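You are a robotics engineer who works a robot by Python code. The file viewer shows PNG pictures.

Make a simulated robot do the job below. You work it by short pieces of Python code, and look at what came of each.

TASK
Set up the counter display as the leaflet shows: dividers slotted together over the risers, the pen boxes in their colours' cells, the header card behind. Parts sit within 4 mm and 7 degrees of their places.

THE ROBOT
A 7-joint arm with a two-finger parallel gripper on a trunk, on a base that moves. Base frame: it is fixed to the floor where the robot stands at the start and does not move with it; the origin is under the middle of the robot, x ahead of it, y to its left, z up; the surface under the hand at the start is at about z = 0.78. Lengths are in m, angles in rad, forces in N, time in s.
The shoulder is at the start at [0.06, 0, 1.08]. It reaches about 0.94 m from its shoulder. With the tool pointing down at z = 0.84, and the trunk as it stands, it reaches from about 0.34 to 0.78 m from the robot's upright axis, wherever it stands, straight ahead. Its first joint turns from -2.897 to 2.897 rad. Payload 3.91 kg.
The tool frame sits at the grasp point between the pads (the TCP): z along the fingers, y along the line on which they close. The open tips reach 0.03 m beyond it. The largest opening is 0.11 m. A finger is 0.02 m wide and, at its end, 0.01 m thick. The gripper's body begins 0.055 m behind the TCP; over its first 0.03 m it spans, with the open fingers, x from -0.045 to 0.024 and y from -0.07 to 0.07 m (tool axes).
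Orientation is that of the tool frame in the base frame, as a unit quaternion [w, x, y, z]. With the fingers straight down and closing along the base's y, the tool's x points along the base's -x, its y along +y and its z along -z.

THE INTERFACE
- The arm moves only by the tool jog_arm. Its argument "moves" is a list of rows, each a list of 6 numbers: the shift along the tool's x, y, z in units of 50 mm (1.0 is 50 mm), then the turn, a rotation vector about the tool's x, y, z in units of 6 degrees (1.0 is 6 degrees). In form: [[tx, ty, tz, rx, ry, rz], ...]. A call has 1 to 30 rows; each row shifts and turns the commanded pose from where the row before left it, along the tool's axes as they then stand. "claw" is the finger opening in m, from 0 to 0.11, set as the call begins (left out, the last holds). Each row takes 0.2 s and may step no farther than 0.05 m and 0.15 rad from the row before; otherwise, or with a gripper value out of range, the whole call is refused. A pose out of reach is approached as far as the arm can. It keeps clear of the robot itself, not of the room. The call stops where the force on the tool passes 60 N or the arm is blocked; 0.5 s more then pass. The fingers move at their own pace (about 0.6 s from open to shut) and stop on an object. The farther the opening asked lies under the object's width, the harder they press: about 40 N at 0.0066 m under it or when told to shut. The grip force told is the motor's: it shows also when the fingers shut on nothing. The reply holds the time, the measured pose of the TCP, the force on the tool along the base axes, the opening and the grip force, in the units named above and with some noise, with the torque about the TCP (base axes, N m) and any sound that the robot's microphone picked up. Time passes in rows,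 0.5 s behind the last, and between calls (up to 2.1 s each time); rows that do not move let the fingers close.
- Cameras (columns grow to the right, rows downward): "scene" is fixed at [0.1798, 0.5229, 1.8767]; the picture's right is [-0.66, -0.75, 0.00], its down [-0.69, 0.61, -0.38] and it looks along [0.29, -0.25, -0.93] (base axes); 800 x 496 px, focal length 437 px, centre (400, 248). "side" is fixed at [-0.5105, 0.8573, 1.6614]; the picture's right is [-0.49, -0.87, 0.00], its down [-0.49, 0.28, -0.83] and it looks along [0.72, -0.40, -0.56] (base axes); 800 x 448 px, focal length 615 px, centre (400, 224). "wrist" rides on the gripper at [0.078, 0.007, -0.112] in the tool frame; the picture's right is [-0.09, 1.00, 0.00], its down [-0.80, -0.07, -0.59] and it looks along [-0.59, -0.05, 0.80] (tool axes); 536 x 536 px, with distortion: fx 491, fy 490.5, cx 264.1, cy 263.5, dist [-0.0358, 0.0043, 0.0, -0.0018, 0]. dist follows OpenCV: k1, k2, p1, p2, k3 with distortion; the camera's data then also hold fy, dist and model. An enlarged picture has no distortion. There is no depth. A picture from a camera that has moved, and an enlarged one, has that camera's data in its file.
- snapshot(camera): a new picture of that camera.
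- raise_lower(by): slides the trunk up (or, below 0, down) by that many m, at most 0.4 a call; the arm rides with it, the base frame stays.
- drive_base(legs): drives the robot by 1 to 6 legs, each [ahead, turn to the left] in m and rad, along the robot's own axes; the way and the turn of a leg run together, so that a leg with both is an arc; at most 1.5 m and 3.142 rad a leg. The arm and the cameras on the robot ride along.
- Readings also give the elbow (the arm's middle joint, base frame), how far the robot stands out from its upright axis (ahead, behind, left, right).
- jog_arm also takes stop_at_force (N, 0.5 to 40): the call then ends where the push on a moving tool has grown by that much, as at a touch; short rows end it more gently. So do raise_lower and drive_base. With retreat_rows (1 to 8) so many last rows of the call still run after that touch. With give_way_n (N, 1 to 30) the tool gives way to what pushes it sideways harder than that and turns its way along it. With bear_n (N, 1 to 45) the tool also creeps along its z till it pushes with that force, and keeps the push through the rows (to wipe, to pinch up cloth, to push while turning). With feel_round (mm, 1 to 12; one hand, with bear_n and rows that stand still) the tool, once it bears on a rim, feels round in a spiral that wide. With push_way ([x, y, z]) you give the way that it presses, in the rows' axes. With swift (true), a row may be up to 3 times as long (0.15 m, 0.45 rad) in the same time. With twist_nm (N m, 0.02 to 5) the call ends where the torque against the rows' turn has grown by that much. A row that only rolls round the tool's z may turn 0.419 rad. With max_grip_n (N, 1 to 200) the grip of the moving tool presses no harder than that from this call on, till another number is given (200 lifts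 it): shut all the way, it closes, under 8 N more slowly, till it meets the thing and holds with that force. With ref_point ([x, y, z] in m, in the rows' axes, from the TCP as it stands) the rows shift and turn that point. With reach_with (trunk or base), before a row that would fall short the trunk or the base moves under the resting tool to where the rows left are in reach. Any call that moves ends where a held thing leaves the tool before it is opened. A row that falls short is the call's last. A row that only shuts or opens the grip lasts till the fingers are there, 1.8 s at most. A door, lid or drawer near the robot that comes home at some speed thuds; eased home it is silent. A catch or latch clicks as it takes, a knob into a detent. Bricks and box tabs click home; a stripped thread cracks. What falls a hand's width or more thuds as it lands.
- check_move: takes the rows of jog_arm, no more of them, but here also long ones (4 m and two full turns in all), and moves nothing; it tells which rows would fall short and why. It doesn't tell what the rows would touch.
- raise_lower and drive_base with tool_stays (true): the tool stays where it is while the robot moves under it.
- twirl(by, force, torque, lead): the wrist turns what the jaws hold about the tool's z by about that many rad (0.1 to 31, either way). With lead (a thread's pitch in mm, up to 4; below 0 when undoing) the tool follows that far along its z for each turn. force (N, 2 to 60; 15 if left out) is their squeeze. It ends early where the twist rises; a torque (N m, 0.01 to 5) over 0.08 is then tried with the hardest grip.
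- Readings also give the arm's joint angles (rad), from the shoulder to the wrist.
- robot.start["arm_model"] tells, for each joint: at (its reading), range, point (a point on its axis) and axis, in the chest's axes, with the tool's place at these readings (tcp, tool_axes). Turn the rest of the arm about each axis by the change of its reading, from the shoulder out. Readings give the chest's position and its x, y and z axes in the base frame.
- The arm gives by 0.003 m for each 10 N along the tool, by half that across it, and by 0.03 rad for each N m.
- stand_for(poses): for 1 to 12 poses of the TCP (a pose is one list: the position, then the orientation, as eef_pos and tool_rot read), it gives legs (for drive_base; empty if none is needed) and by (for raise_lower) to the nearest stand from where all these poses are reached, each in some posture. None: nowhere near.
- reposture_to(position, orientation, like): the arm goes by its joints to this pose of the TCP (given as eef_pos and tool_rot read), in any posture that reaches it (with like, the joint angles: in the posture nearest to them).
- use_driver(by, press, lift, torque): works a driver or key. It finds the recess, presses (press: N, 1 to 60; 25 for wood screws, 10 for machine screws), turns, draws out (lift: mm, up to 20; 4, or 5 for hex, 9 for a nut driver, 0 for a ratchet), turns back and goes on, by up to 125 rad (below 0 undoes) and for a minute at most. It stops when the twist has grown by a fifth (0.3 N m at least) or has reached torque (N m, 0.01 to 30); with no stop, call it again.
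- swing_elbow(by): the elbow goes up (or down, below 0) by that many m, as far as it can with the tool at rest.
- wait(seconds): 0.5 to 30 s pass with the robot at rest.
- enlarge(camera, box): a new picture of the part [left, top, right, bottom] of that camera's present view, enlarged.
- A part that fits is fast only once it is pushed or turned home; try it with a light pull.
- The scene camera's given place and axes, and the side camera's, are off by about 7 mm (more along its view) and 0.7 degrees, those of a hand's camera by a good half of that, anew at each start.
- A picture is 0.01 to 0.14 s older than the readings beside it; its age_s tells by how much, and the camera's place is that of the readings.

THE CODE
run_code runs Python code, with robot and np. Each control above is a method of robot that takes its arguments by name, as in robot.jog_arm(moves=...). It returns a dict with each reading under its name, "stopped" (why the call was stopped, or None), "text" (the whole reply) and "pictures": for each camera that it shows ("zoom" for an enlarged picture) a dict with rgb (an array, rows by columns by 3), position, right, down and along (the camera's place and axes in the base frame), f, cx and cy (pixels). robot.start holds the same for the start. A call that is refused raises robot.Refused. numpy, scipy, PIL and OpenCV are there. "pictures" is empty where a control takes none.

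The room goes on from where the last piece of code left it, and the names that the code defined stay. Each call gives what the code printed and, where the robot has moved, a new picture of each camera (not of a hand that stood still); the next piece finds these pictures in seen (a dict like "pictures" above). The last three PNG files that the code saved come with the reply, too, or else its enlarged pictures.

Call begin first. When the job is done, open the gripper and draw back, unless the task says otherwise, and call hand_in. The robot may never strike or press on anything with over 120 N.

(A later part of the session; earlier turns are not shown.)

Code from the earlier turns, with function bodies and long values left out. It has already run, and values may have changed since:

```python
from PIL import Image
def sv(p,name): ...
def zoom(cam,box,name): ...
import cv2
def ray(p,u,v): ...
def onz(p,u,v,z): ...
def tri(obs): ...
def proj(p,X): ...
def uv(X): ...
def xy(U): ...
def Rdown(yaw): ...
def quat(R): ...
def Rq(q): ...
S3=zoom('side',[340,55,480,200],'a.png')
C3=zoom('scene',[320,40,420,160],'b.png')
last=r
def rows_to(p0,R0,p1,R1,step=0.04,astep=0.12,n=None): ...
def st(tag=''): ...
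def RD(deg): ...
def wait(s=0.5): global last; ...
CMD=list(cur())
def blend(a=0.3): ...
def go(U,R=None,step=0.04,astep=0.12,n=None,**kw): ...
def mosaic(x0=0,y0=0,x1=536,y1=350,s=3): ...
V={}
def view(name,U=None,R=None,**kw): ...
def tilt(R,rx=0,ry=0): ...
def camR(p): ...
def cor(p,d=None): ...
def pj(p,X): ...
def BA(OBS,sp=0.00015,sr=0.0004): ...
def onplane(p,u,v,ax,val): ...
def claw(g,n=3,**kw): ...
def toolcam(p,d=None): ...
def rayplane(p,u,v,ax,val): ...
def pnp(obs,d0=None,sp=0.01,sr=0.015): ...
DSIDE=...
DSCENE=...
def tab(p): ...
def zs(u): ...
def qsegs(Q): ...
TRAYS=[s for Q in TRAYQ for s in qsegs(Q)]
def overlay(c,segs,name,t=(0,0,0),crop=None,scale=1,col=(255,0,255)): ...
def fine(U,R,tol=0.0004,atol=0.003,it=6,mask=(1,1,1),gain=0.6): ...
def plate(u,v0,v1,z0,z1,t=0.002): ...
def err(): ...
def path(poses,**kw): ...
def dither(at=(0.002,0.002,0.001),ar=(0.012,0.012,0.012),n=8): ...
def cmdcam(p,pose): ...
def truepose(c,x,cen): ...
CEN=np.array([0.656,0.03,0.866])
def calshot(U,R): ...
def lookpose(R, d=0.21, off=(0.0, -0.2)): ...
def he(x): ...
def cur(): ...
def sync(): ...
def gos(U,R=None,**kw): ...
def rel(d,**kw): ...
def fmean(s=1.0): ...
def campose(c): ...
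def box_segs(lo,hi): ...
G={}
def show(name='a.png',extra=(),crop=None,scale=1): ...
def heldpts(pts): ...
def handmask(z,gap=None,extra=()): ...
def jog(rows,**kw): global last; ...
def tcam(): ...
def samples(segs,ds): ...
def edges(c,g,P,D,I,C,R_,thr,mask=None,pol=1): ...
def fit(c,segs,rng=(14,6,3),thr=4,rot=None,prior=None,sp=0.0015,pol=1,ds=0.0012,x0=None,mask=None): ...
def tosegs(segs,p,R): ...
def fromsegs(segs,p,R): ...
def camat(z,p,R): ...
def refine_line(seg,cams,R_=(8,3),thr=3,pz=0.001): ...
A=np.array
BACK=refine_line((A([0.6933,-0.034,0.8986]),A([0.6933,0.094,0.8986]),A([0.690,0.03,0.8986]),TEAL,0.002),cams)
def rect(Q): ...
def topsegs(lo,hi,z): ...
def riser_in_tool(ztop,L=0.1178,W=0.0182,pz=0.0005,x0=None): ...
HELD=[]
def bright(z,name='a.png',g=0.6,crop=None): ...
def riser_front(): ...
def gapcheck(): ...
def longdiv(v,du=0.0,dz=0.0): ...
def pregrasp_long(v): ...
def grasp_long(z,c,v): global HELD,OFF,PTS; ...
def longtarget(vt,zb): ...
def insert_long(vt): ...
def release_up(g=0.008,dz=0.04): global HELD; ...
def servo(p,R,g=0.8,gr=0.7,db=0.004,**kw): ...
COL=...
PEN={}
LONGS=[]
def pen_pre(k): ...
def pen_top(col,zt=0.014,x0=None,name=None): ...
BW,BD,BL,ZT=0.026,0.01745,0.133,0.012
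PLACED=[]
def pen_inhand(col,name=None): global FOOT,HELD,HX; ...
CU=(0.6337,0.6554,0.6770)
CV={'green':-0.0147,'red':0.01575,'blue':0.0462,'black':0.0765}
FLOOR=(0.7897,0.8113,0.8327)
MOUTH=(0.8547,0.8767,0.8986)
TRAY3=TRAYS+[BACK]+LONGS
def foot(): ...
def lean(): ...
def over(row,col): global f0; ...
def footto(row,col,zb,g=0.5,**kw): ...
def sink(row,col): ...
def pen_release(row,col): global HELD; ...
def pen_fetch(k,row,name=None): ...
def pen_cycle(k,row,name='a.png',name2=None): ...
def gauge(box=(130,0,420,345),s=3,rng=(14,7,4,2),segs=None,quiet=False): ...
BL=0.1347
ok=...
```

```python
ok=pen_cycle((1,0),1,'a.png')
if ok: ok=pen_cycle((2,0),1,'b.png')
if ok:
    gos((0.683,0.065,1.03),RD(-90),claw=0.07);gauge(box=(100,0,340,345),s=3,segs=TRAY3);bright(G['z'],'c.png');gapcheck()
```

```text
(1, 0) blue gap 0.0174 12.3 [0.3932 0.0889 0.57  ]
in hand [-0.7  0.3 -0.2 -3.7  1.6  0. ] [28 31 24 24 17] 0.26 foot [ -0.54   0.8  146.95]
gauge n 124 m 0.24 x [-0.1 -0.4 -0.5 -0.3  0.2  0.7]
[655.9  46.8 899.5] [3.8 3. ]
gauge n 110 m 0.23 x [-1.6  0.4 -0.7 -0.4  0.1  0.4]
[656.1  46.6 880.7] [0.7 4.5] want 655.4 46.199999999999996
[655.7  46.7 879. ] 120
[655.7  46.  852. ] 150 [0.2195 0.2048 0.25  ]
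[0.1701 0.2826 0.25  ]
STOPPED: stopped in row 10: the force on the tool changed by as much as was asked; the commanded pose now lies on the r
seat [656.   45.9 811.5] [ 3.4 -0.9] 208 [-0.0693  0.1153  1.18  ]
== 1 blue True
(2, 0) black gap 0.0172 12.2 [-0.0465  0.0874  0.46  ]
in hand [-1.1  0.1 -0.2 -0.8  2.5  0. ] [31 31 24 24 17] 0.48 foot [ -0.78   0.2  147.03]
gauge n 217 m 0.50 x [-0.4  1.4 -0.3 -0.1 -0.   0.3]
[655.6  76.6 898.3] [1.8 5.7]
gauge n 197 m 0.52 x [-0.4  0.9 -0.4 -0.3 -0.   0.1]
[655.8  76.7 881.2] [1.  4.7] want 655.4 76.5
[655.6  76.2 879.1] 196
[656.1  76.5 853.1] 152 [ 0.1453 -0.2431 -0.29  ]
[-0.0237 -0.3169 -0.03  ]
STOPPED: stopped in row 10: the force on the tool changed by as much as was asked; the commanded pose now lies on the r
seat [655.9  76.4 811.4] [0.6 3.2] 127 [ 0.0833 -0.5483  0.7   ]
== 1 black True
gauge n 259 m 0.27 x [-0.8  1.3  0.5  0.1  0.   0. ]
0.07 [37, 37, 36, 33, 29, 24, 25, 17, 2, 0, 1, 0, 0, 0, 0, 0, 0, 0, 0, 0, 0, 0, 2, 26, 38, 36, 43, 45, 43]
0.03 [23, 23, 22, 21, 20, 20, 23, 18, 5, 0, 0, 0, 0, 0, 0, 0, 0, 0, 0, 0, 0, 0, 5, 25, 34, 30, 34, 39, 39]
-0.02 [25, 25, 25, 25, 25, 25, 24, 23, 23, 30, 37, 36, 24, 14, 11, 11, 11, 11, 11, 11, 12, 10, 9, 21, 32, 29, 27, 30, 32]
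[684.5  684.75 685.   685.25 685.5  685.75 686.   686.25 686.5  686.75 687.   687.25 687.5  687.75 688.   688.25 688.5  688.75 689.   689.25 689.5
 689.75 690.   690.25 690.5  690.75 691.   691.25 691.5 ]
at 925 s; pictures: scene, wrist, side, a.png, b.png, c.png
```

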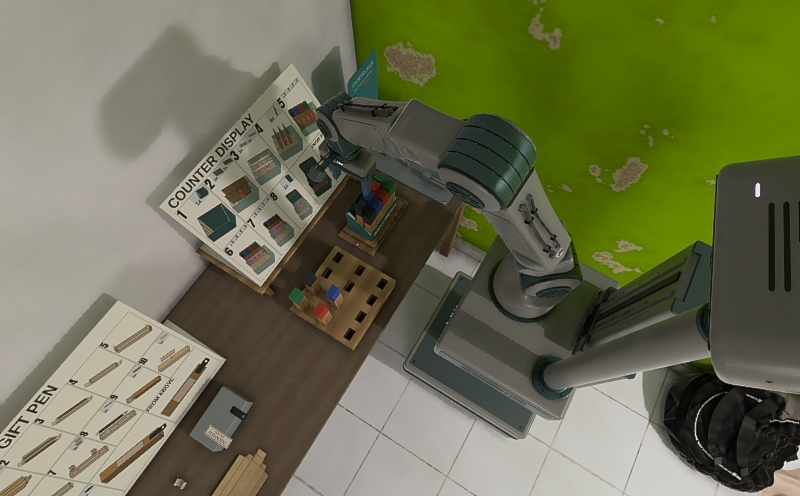

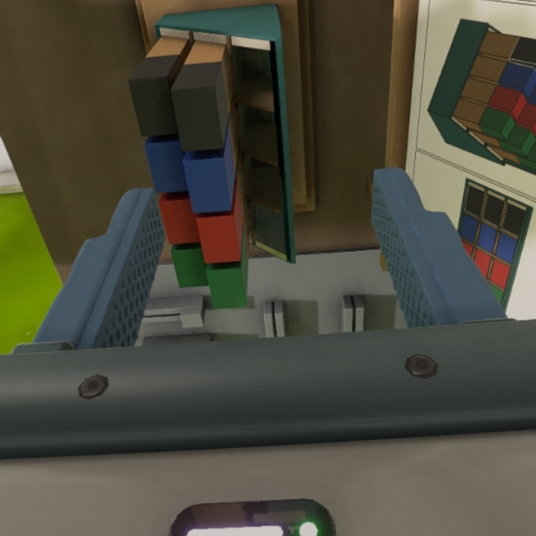

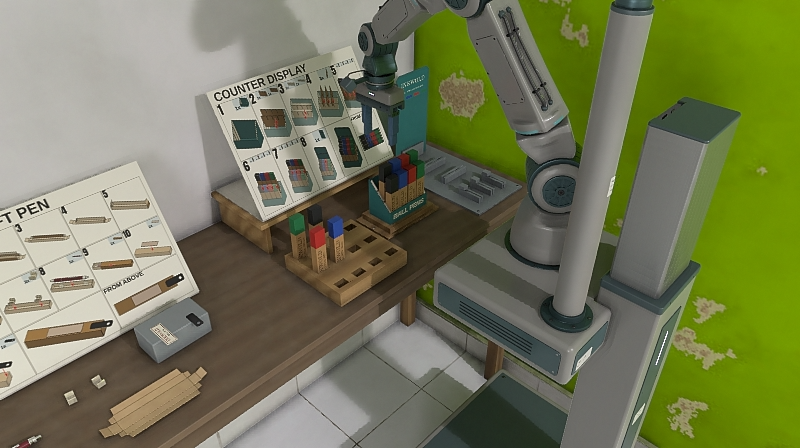

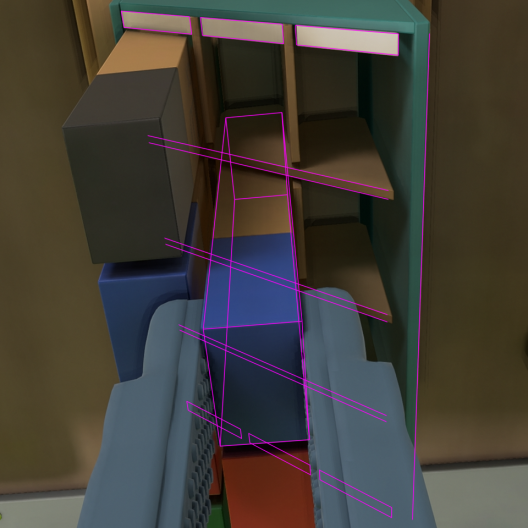

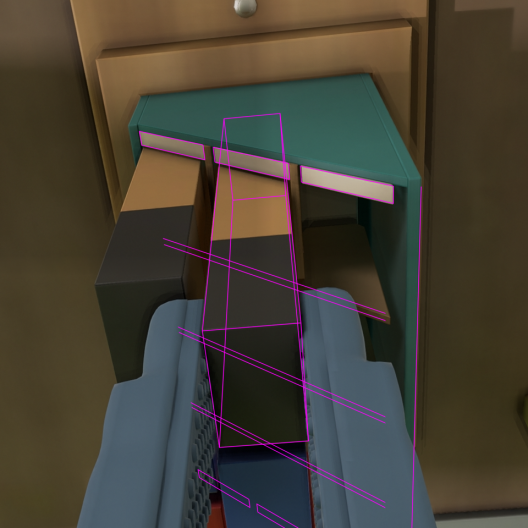

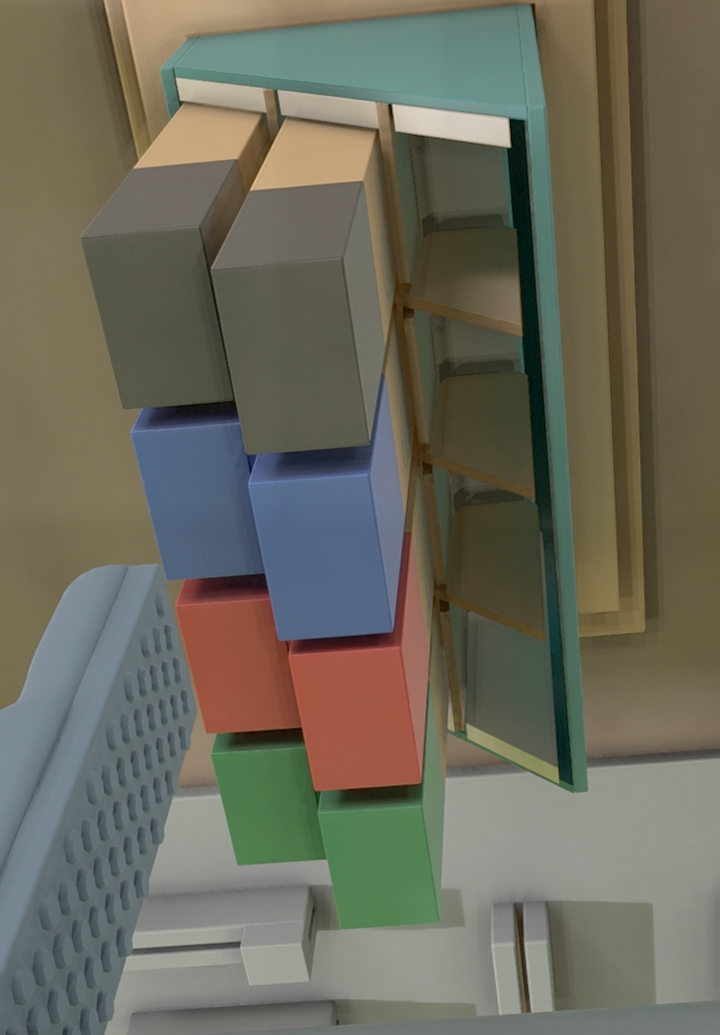

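```python
CU=(0.6337,0.6554,0.6769)
ok=pen_cycle((2,3),2,'a.png')
if ok: ok=pen_cycle((1,3),2,'b.png')
```

```text
(2, 3) green gap 0.017 11.9 [ 0.577   0.0746 -0.05  ]
in hand [-0.8  0.2 -1.3 -1.9  5.   0. ] [31 31 24 24 17] 0.24 foot [ -0.15   0.45 145.92]
gauge n 34 m 0.01 x [-0.6 -0.1 -0.   0.  -0.1 -0.1]
[677.4 -14.4 921. ] [0.7 4.7]
gauge n 36 m 0.01 x [-0.1 -0.1  0.  -0.  -0.   0.1]
[677.1 -14.3 902.2] [-0.3  4.4] want 676.9 -14.7
[676.9 -14.6 900.6] 38
[676.9 -15.6 873.7] 42 [ 0.3356  0.2425 -0.28  ]
[ 0.2713  0.4085 -0.36  ]
STOPPED: stopped in row 11: the force on the tool changed by as much as was asked; the commanded pose now lies on the r
fit: too few
seat [677.1 -16.1 832.8] [-0.   3.2] 38 [0.088  0.1509 0.85  ]
== 2 green True
(1, 3) red gap 0.0169 12.4 [-0.4998  0.7593  0.48  ]
in hand [-0.5  0.  -1.  -0.2  3.4  0. ] [31 31 24 24 17] 0.3 foot [ -0.05   0.06 146.22]
gauge n 50 m 0.01 x [-1.   0.6 -0.2 -0.  -0.1  0. ]
[677.   14.3 919.2] [-1.1 -2.4]
gauge n 52 m 0.13 x [ 0.2  0.4 -0.1 -0.   0.   0.4]
[677.1  14.8 905.6] [ 0.1 -2. ] want 676.9 15.75
[678.1  16.3 900.7] 52
[677.5  15.9 872.6] 54 [-0.4168 -0.0294  0.42  ]
[-0.2534  0.2657  0.24  ]
STOPPED: stopped in row 10: the force on the tool changed by as much as was asked; the commanded pose now lies on the r
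seat [678.   17.  832.9] [5.1 0.3] 45 [-0.3413  0.1148  0.7   ]
== 2 red True
at 1017 s; pictures: scene, wrist, side, a.png, b.png
```

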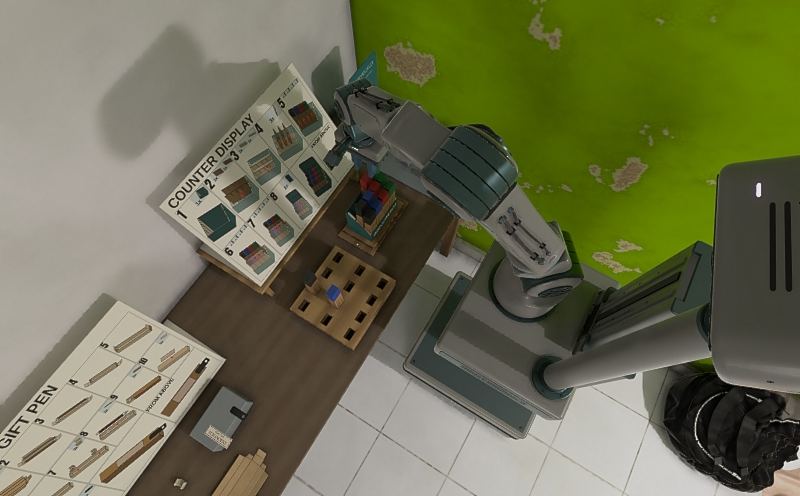

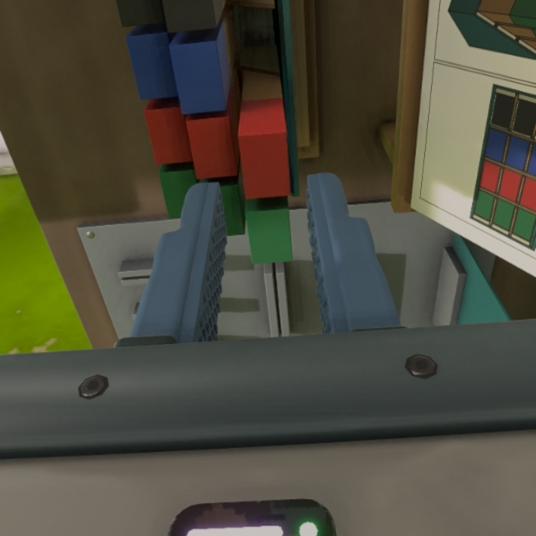

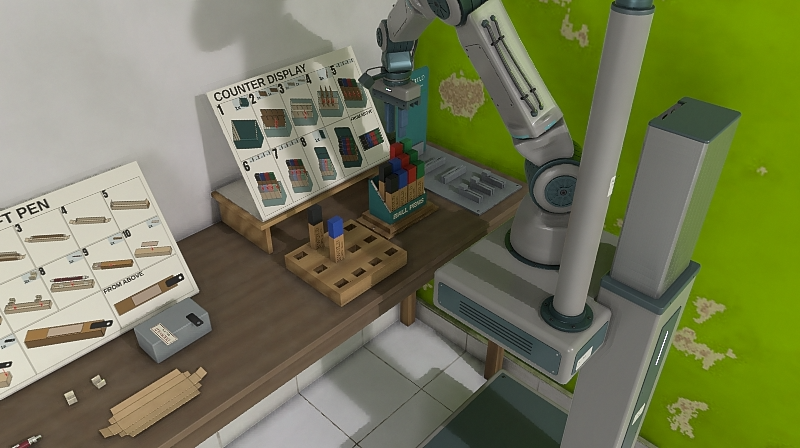

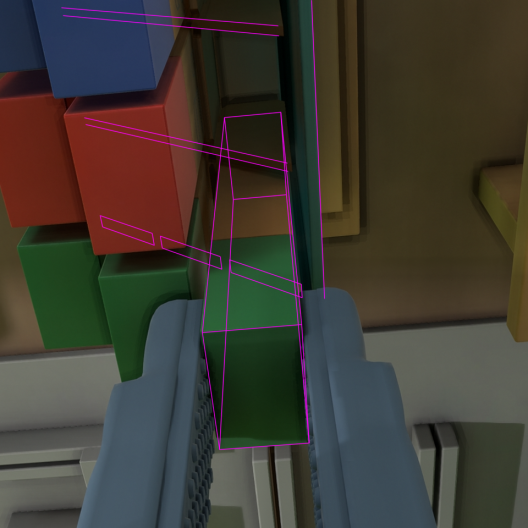

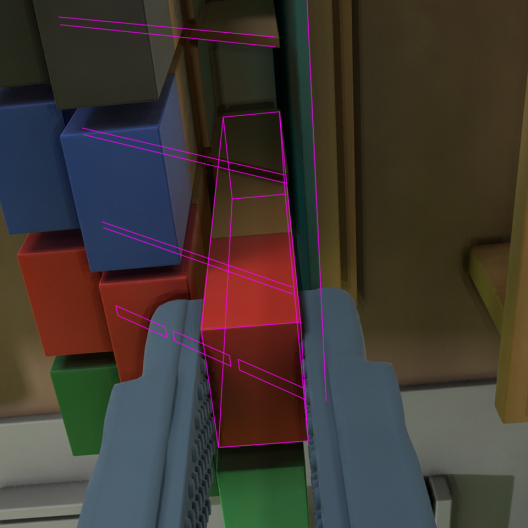

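```python
CU=(0.6337,0.6554,0.6767)
ok=pen_cycle((1,2),2,'a.png')
if ok: ok=pen_cycle((2,2),2,'b.png')
if ok:
    gos((0.683,0.07,1.035),RD(-90),claw=0.07);gauge(box=(110,0,340,345),s=4,segs=TRAY3);bright(G['z'],'c.png');gapcheck()
```

```text
(1, 2) blue gap 0.0171 11.9 [ 0.0133 -0.025   0.22  ]
in hand [-0.8  0.2 -0.3 -2.6  0.6  0. ] [31 31 24 24 17] 0.27 foot [ -0.68   0.55 146.92]
gauge n 65 m 0.01 x [ 0.   0.1 -0.  -0.   0.  -0.3]
[676.8  46.9 919.9] [2.3 1.4]
gauge n 58 m 0.01 x [-1.4 -0.4  0.   0.  -0.2 -0.2]
[677.1  46.1 904.4] [ 1.9 -0.1] want 676.6999999999999 46.199999999999996
[677.2  45.8 900.7] 59
[676.9  45.3 873.1] 76 [0.4785 0.0942 0.33  ]
[ 0.2263 -0.3201  0.22  ]
STOPPED: stopped in row 12: the force on the tool changed by as much as was asked; the commanded pose now lies on the r
seat [677.   45.2 832.9] [2.1 1.2] 166 [-0.0837 -0.0685  0.83  ]
== 2 blue True
(2, 2) black gap 0.017 11.9 [-0.1333  0.1453 -0.16  ]
in hand [-0.8 -0.  -1.1  0.2  0.5  0. ] [31 31 24 24 17] 0.32 foot [ -0.72  -0.08 146.14]
gauge n 176 m 0.50 x [-0.4  1.2 -0.2 -0.1 -0.2 -0.2]
[677.5  76.1 919.6] [ 2.4 -0.3]
gauge n 181 m 0.55 x [-0.7  1.9  0.1  0.1  0.1 -0. ]
[677.2  75.9 904.9] [1.7 1.3] want 676.6999999999999 76.5
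[677.   75.8 899.3] 162
[677.3  76.7 873.5] 130 [ 0.0422 -0.1698  0.13  ]
[ 0.234  -0.1238  0.24  ]
STOPPED: stopped in row 8: the force on the tool changed by as much as was asked; the commanded pose now lies on the ro
seat [677.1  76.1 833.1] [2.7 0.5] 109 [-0.1929 -0.2547  0.82  ]
== 2 black True
gauge n 201 m 0.52 x [-0.2  1.   0.6 -0.2  0.5  0.4]
0.07 [139, 91, 59, 48, 34, 24, 17, 21, 17, 1, 0, 0, 0, 0, 0, 0, 0, 0, 0, 0, 1, 1, 0, 4, 38, 34, 38, 39, 39]
0.03 [112, 89, 61, 47, 33, 22, 19, 21, 20, 2, 0, 0, 0, 0, 0, 0, 0, 0, 0, 0, 0, 0, 0, 2, 25, 25, 23, 32, 34]
-0.02 [70, 69, 71, 73, 80, 96, 103, 97, 76, 52, 50, 49, 49, 30, 17, 16, 16, 16, 13, 12, 13, 14, 15, 11, 22, 23, 22, 30, 32]
[684.5  684.75 685.   685.25 685.5  685.75 686.   686.25 686.5  686.75 687.   687.25 687.5  687.75 688.   688.25 688.5  688.75 689.   689.25 689.5
 689.75 690.   690.25 690.5  690.75 691.   691.25 691.5 ]
at 1105 s; pictures: scene, wrist, side, a.png, b.png, c.png
```

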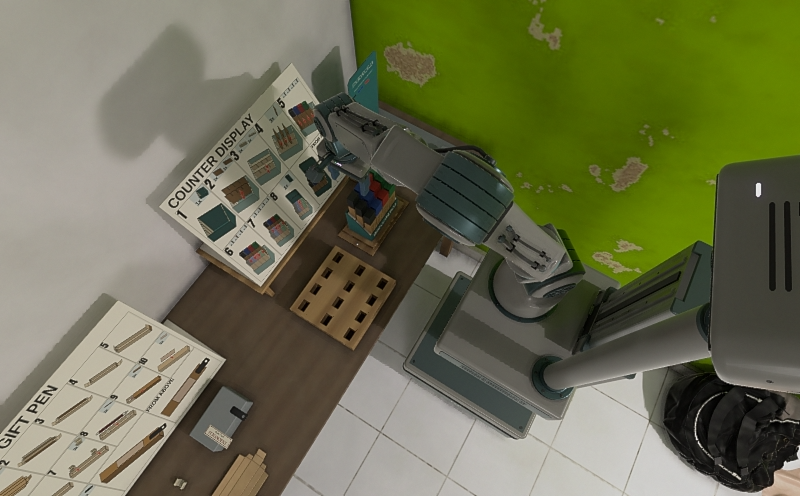

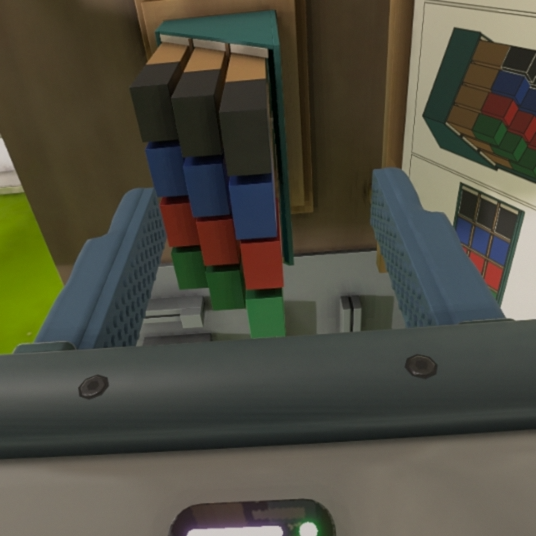

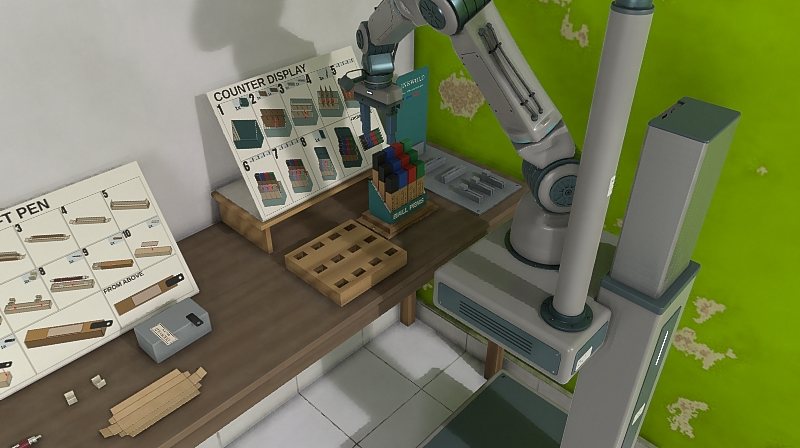

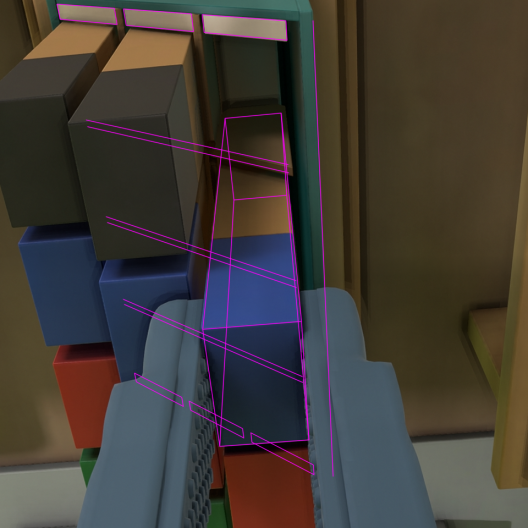

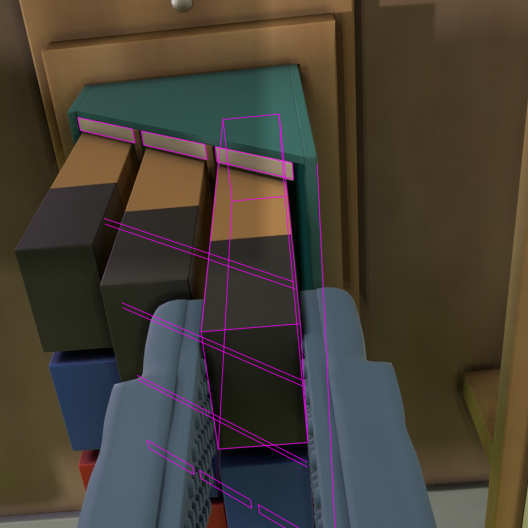

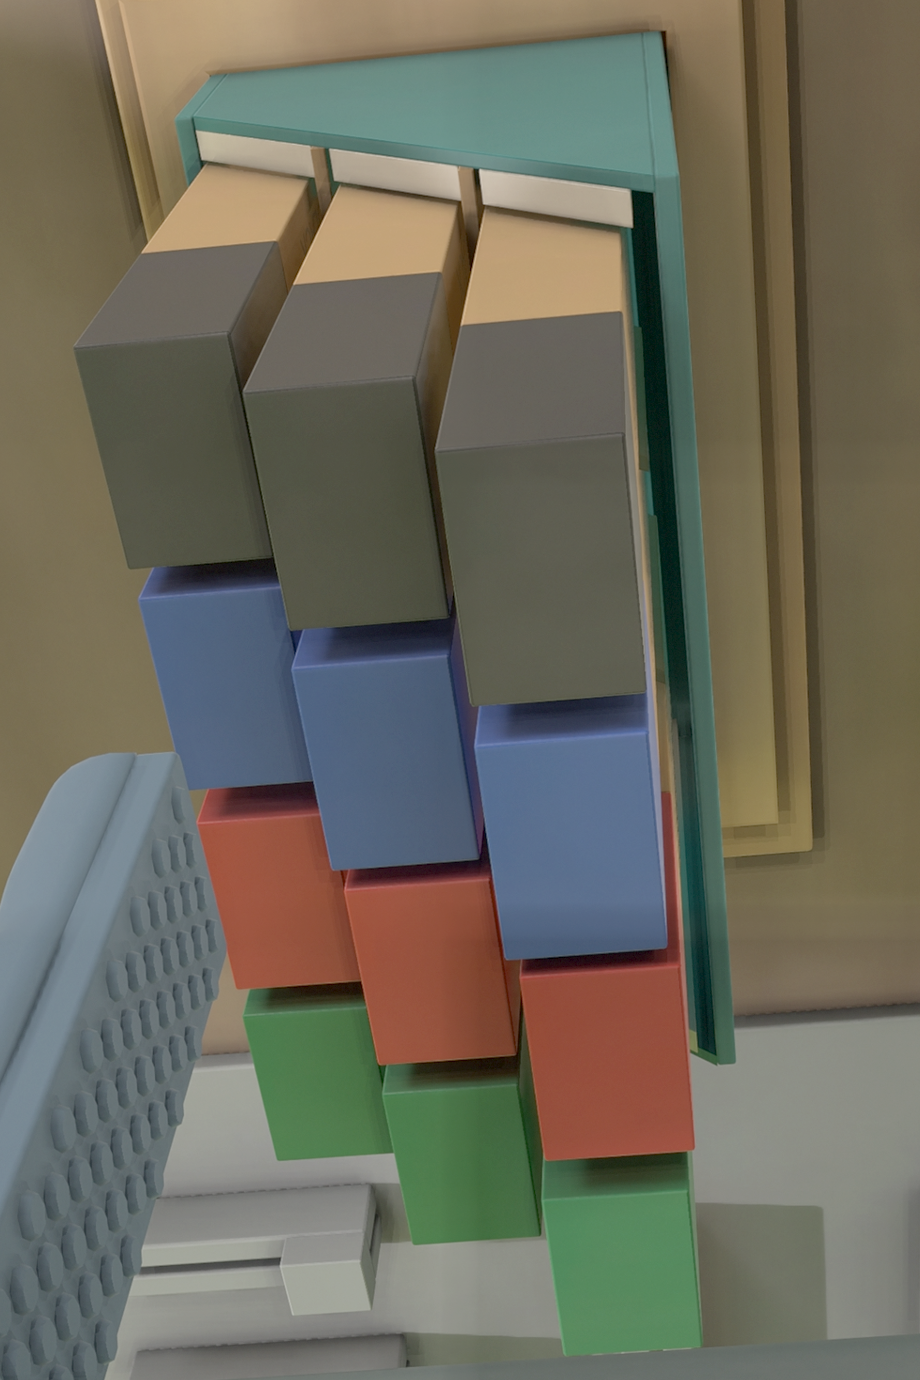

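```python
for px in [(358,77),(366,66),(449,33),(458,40)]: print('side',onplane(cor(S3,DSIDE),*px,0,0.8330))
for px in [(307,184),(314,163),(416,46),(425,49)]: print('scene',onplane(cor(C3,DSCENE),*px,0,0.8330))
for px in [(1022,679),(1033,686),(1089,995),(549,722),(505,1032)]: print(onplane(cor(V['r3']),*px,0,0.8325))
for px in [(609,809),(972,785)]: print('holder',onplane(cor(V['r3']),*px,0,0.832))
rows=rows_to(CMD[0],CMD[1],xy((0.70,-0.16,1.13)),RD(-90),n=1)+rows_to(xy((0.70,-0.16,1.13)),RD(-90),xy((0.8335,-0.164,1.13)),RD(-90),n=1)+rows_to(xy((0.8335,-0.164,1.13)),RD(-90),xy((0.8335,-0.164,1.02)),RD(-90),n=1)+rows_to(xy((0.8335,-0.164,1.02)),RD(-90),xy((0.715,-0.164,1.18)),RD(-90),n=1)+rows_to(xy((0.715,-0.164,1.18)),RD(-90),xy((0.69,0.07,1.18)),RD(-90),n=1)
print(robot.check_move(moves=[[float(x) for x in w] for w in rows])['text']);print(last['text'])
gos((0.70,0.0,1.10),RD(-90),claw=0.03);gos((0.72,-0.164,1.125),RD(-90));gos((0.80,-0.15,1.125),RD(-90),step=0.015);wait(0.8);V['h0']=mosaic(200,0,480,345);sv(V['h0'],'a.png');print(last['text'])
```

```text
side [ 0.833  -0.1462  1.0406]
side [ 0.833  -0.156   1.0476]
side [ 0.833  -0.2625  1.0479]
side [ 0.833  -0.275   1.0381]
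scene [ 0.833  -0.1474  1.0339]
scene [ 0.833  -0.1564  1.0426]
scene [ 0.833  -0.268   1.0388]
scene [ 0.833  -0.2775  1.0288]
[ 0.8325 -0.1422  0.7843]
[ 0.8325 -0.1397  0.7873]
[ 0.8325 -0.1403  0.8864]
[ 0.8325 -0.2686  0.7873]
[ 0.8325 -0.2686  0.8865]
holder [ 0.832  -0.2498  0.8214]
holder [ 0.832  -0.1591  0.822 ]
every row is in reach
t: 1105.1
eef_pos: [0.6318, 0.2655, 1.0354]
tool_rot: [0.0, 0.595, 0.804, 0.001]
ft_force: [0.2, 0.1, 0.1]
mean force: [0.24, 0.16, -0.02]
ft_torque: [-0.02, -0.01, 0.02]
finger_gap: 0.0693
gripper_force: 0.0
joint angles: [-0.848, 0.531, -1.042, 1.92, 0.545, 1.004, 1.131]
elbow: [0.3187, 0.2919, 1.4007]
trunk travel left (down, up): [-0.527, 0.083]
robot x, y, heading: [0.149, 0.096, 0.295]
stands out: [0.57, 0.25, 0.261, 0.258]
chest position: [0.1454, 0.0965, 1.0801]
chest axes: [[0.9557, 0.2943, -0.0001], [-0.2943, 0.9557, -0.0001], [0.0, 0.0001, 1.0]]
t: 1110.5
eef_pos: [0.8075, 0.0894, 1.1239]
tool_rot: [0.001, 0.593, 0.805, -0.001]
ft_force: [-0.7, 0.3, -0.1]
mean force: [0.22, -0.34, 0.04]
ft_torque: [-0.03, -0.01, 0.02]
finger_gap: 0.0303
gripper_force: 0.0
joint angles: [-0.136, 0.789, -0.937, 1.154, 0.611, 1.468, 0.871]
elbow: [0.4756, 0.2065, 1.3332]
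trunk travel left (down, up): [-0.527, 0.083]
robot x, y, heading: [0.149, 0.096, 0.295]
stands out: [0.687, 0.25, 0.261, 0.258]
chest position: [0.1455, 0.0964, 1.0801]
chest axes: [[0.9557, 0.2943, -0.0001], [-0.2943, 0.9557, 0.0], [0.0001, 0.0001, 1.0]]
at 1110 s; pictures: scene, wrist, side, a.png
```

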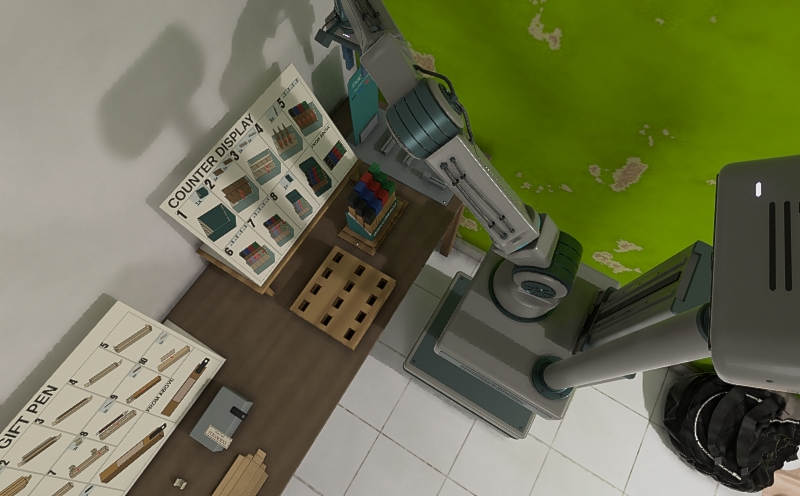

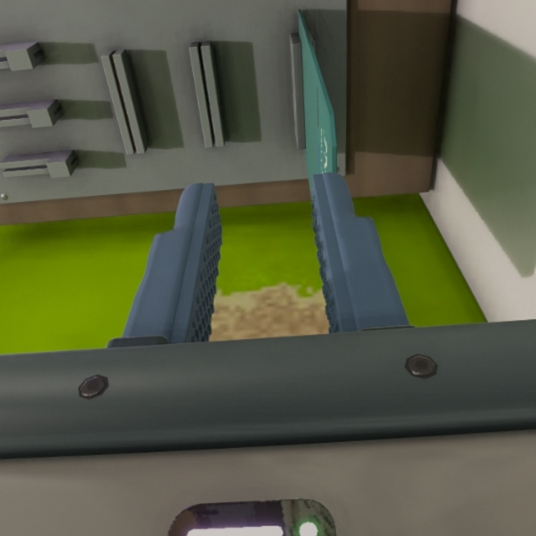

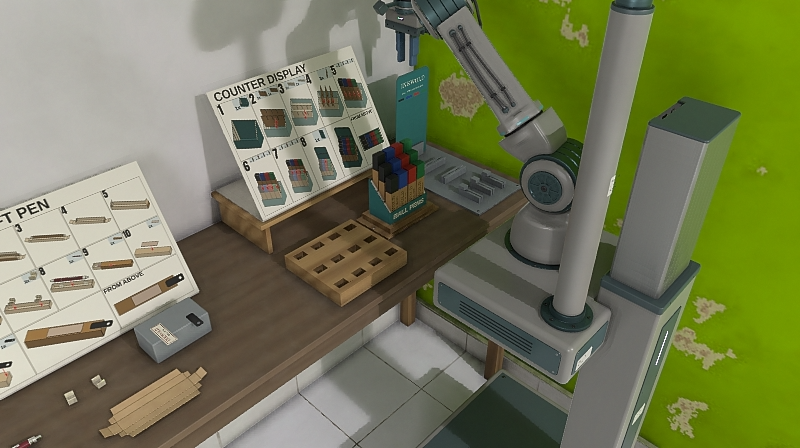

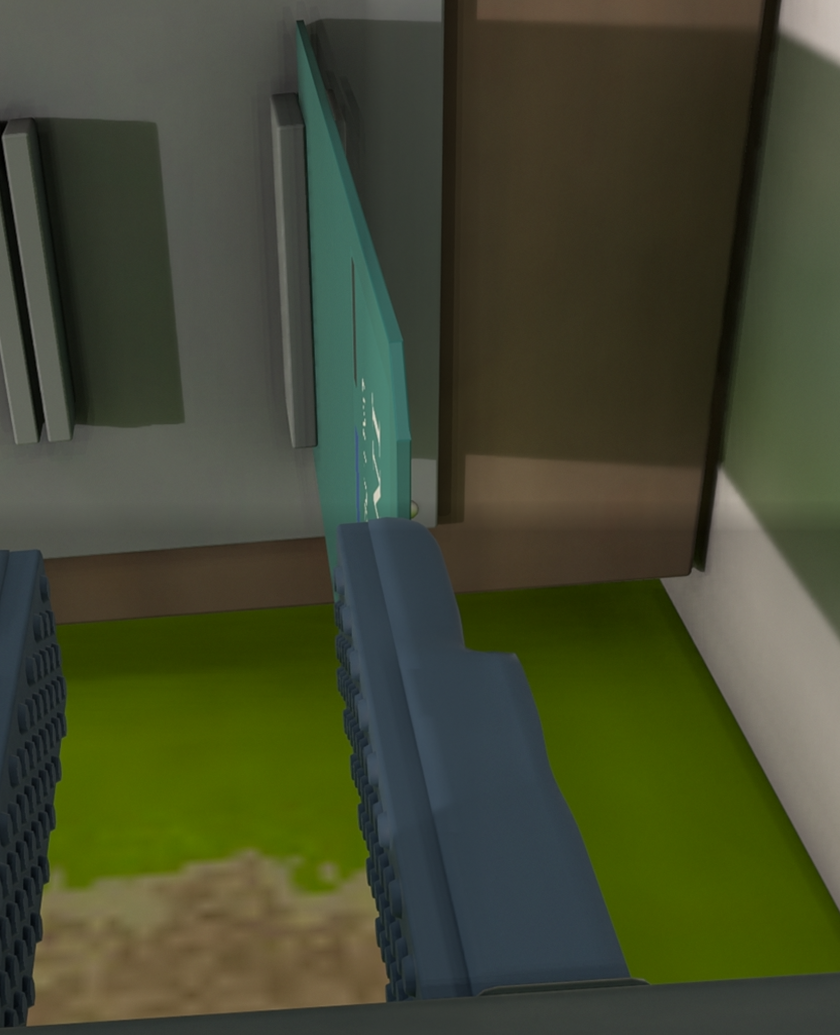

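```python
h0=cor(V['h0'])
for px,v in [((389,343),-0.141),((402,339),-0.141),((397,441),-0.151),((411,439),-0.151),((297,21),-0.141),((304,21),-0.141)]: print(px,onplane(h0,*px,1,v))
print(uv(tri([(h0,389,343),(cor(S3,DSIDE),358,77),(cor(C3,DSCENE),307,184)])[0]),uv(tri([(h0,397,441),(cor(S3,DSIDE),366,66),(cor(C3,DSCENE),314,163)])[0]))
gos((0.829,-0.164,1.125),RD(-90),step=0.01);gos((0.829,-0.164,1.095),RD(-90),step=0.006);wait(0.8);V['h1']=mosaic(200,0,340,345,s=4);sv(V['h1'],'a.png');st()
```

```text
(389, 343) [ 0.8273 -0.141   1.0449]
(402, 339) [ 0.8291 -0.141   1.0439]
(397, 441) [ 0.8272 -0.151   1.0539]
(411, 439) [ 0.8291 -0.151   1.0536]
(297, 21) [ 0.83   -0.141   0.8007]
(304, 21) [ 0.8318 -0.141   0.8017]
[ 0.8275 -0.141   1.0435] [ 0.8282 -0.1516  1.0503]
 U [ 0.8284 -0.1642  1.0943] yaw -89.75 z [-0.0004 -0.0028 -1.    ] F [ 0.162  -0.1541  0.1   ] gap 0.0303 grip 0.1
at 1114 s; pictures: scene, wrist, side, a.png
```

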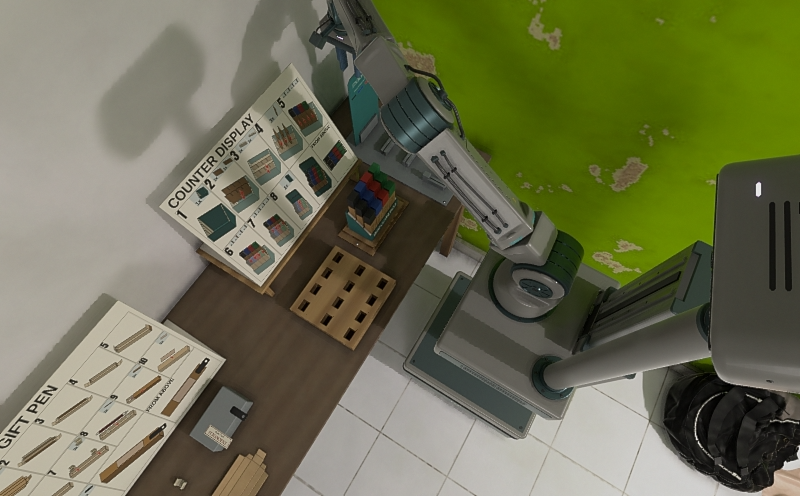

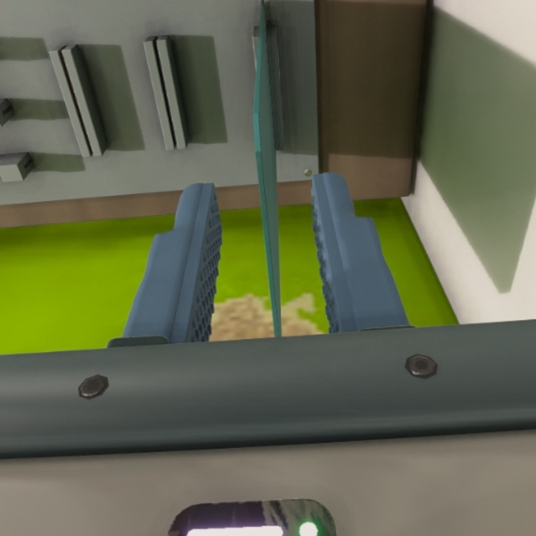

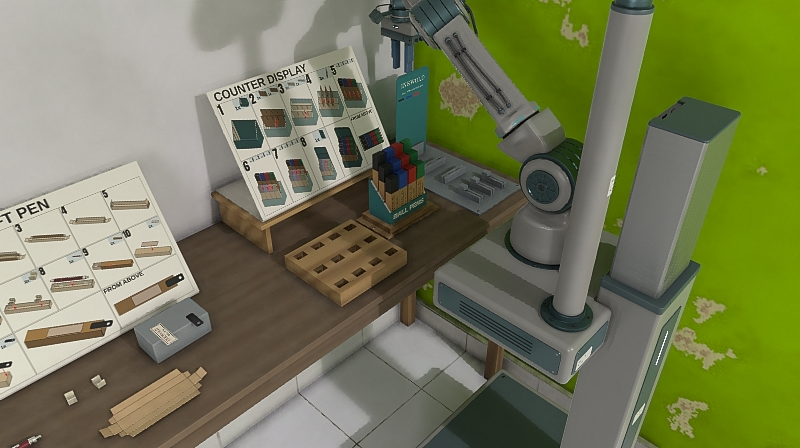

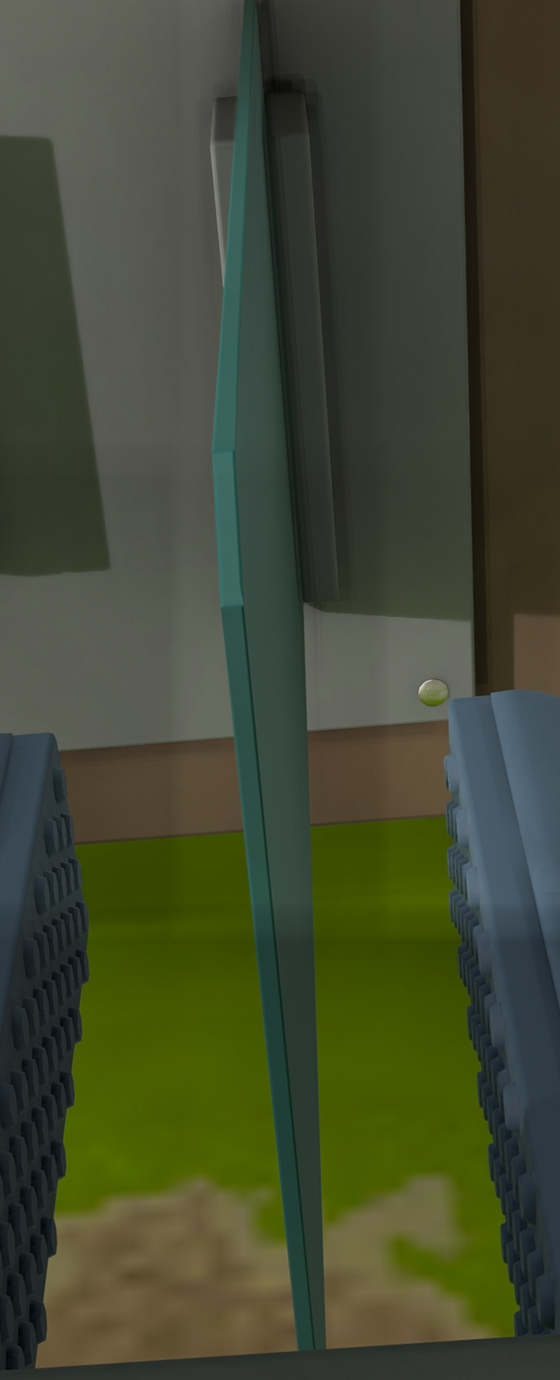

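```python
h1=cor(V['h1'])
for a,b in (((389,343),(213,452)),((397,441),(220,607))): print(uv(tri([(h0,*a),(h1,*b)])[0]))
f0=fmean()
r=go((0.8303,-0.164,1.033),RD(-90),step=0.005,stop_at_force=3);assert not r['stopped'];wait(0.6);st()
V['h2']=mosaic(220,0,310,345,s=5);h2=tab(cor(V['h2']));pg,Rg=campose(h2);print(pg)
claw(0.0,6,max_grip_n=200);st();print(fmean()-f0)
r=rel([0,0,0.05],step=0.004,stop_at_force=5);print(fmean()-f0);assert not r['stopped']
gos((0.80,-0.164,1.11),RD(-90),step=0.01);gos((0.72,-0.164,1.165),RD(-90),step=0.015);wait(1);st()
V['h3']=mosaic(220,0,310,345,s=5)
Image.fromarray(np.hstack([V['h2']['rgb'],V['h3']['rgb']])).save('a.png')
Z=zoom('side',[360,0,480,190],'b.png')
```

```text
[ 0.8274 -0.1404  1.0441]
[ 0.8272 -0.1501  1.0539]
 U [ 0.8317 -0.1644  1.0331] yaw -89.75 z [-0.0004 -0.0028 -1.    ] F [-1.044   0.0055 -0.5   ] gap 0.0303 grip 0.0
[ 0.8298 -0.1639  1.0317]
 U [ 0.8318 -0.1644  1.0331] yaw -90.33 z [-0.002 -0.004 -1.   ] F [ 0.7358 -0.3295  1.    ] gap 0.0011 grip 39.5
[ 0.2508 -0.0348  0.74  ]
[ 0.2776 -0.2208  0.14  ]
 U [ 0.7196 -0.1641  1.1639] yaw -90.17 z [-0.0036  0.0048 -1.    ] F [0.0585 0.1913 0.5   ] gap 0.0011 grip 40.1
at 1130 s; pictures: scene, wrist, side, a.png, b.png
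```

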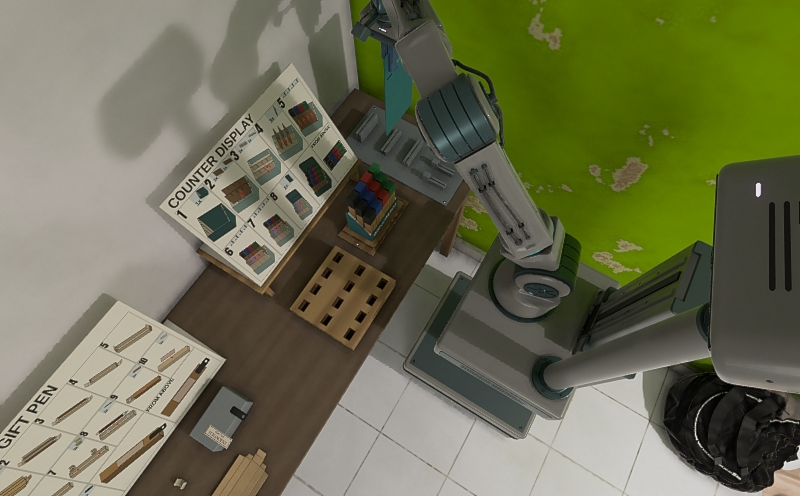

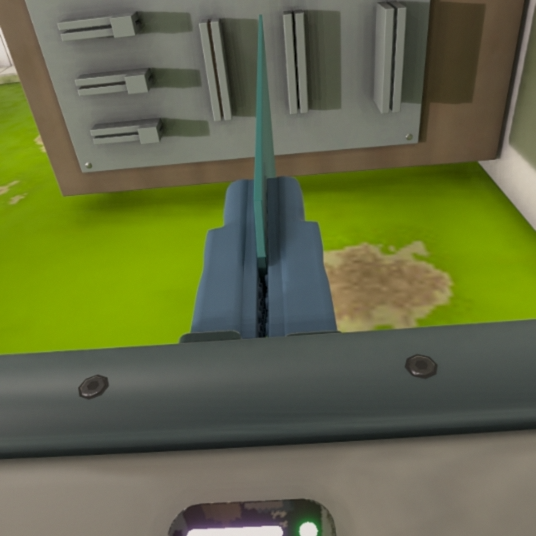

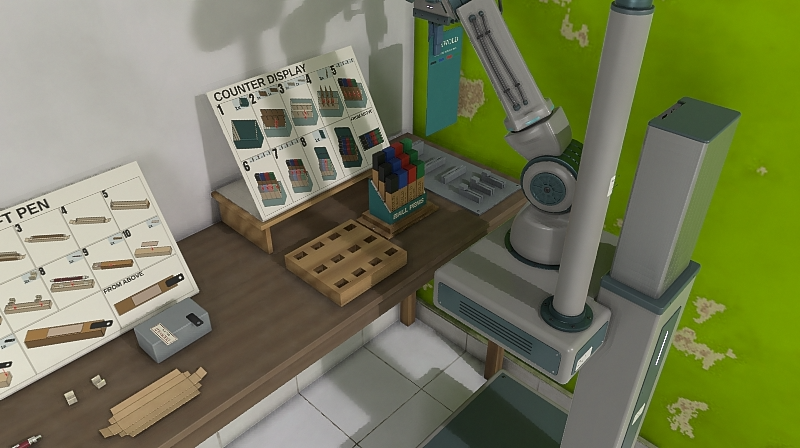

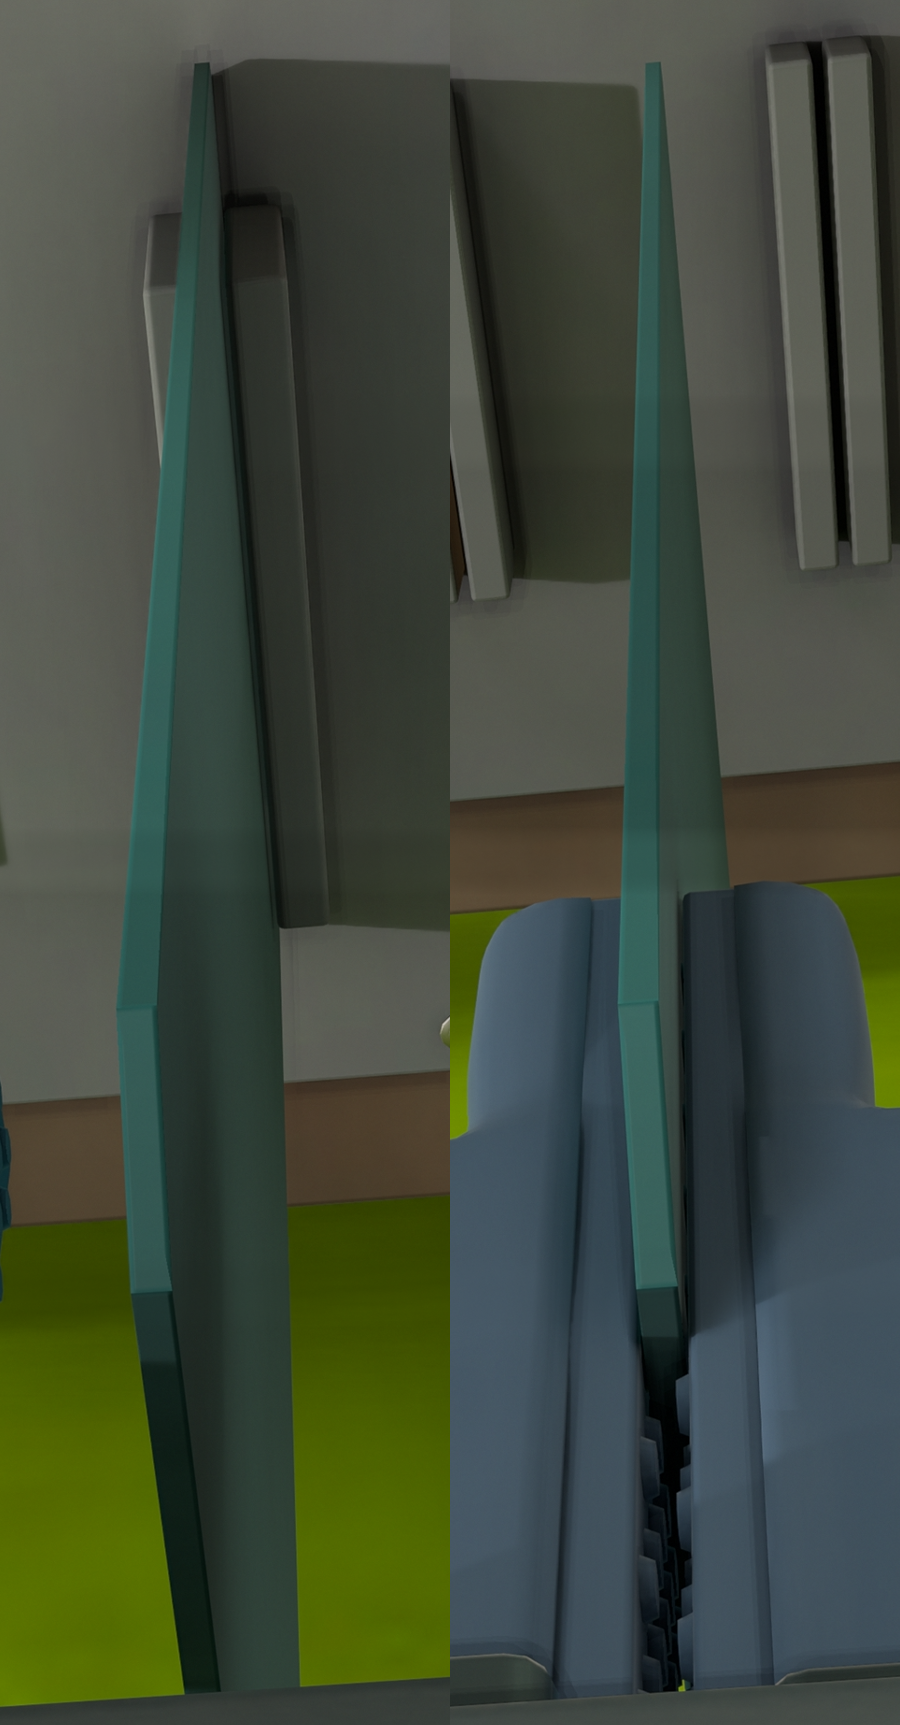

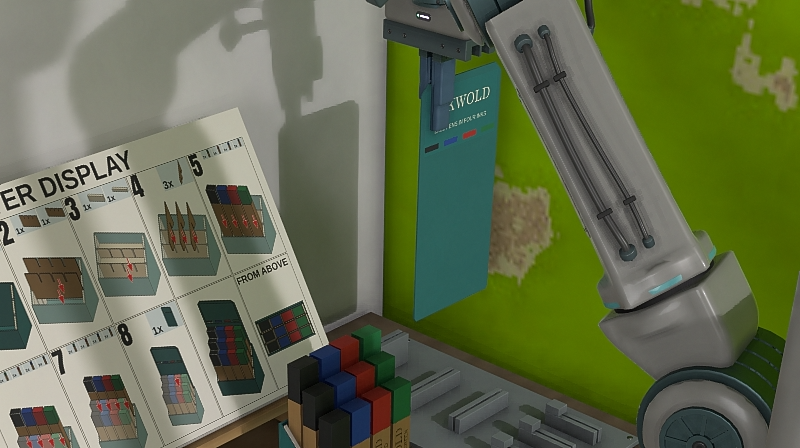

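```python
tc=toolcam(V['h3'])
print(rayplane(tc,196,63,2,0.242),rayplane(tc,211,62,2,0.242),rayplane(tc,279,885,2,0.246),rayplane(tc,246,480,2,0.246),rayplane(tc,168,1004,0,0.0235),rayplane(tc,208,1002,0,0.0235),rayplane(tc,187,1288,0,0.0138),rayplane(tc,227,1286,0,0.0138))
print(rayplane(h2,195,63,2,0.7905),rayplane(h2,210,62,2,0.7905))
a=(rayplane(tc,196,63,2,0.242)+rayplane(tc,211,62,2,0.242))/2
XN=a[0];YB=a[1]
HELD=[(A([x1,y1+(YB if z1>0.1 else 0),z1]),A([x2,y2+(YB if z2>0.1 else 0),z2]),m) for (x1,y1,z1),(x2,y2,z2),m in box_segs((XN-0.127,-0.001,-0.021),(XN,0.001,0.246))]
PTS=[(XN,YB,0.246),(XN-0.127,YB,0.246),(XN,0,0.0),(XN-0.127,0,0.0)]
VT=0.03025+0.0635-XN;print(VT)
gos((0.72,VT,1.165),RD(-90),step=0.015);f0=fmean();r=go((0.696,VT,1.162),RD(-90),step=0.003,stop_at_force=2.5)
gh=dict(box=(140,0,340,200),s=5,segs=TRAYS+[BACK],rng=(16,8,4,2))
gauge(**gh);print(heldpts(PTS)*1000,fit.inl);show('a.png',extra=[BACK])
```

```text
[ 0.0236 -0.0009  0.242 ] [0.0236 0.001  0.242 ] [-0.097   0.0008  0.246 ] [-0.0321  0.001   0.246 ] [ 0.0235 -0.0009 -0.0102] [ 0.0235  0.001  -0.0103] [ 0.0138 -0.0009 -0.0201] [ 0.0138  0.001  -0.0202]
[ 0.8289 -0.1412  0.7905] [ 0.8308 -0.1413  0.7905]
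0.07013519292712511
gauge n 143 m 0.75 x [-1.1  1.   0.3 -0.   0.2  0.2]
[[ 696.378    93.7225  916.2986]
 [ 695.8663  -33.2753  915.7508]
 [ 696.7444   92.6599 1162.296 ]
 [ 696.2327  -34.3379 1161.7482]] [ 0  0  0  0 18  3 22  0  0  0  0  0 18  3 22  0  0  0  0  0 18  0 21  0  0]
at 1137 s; pictures: scene, wrist, side, a.png
```

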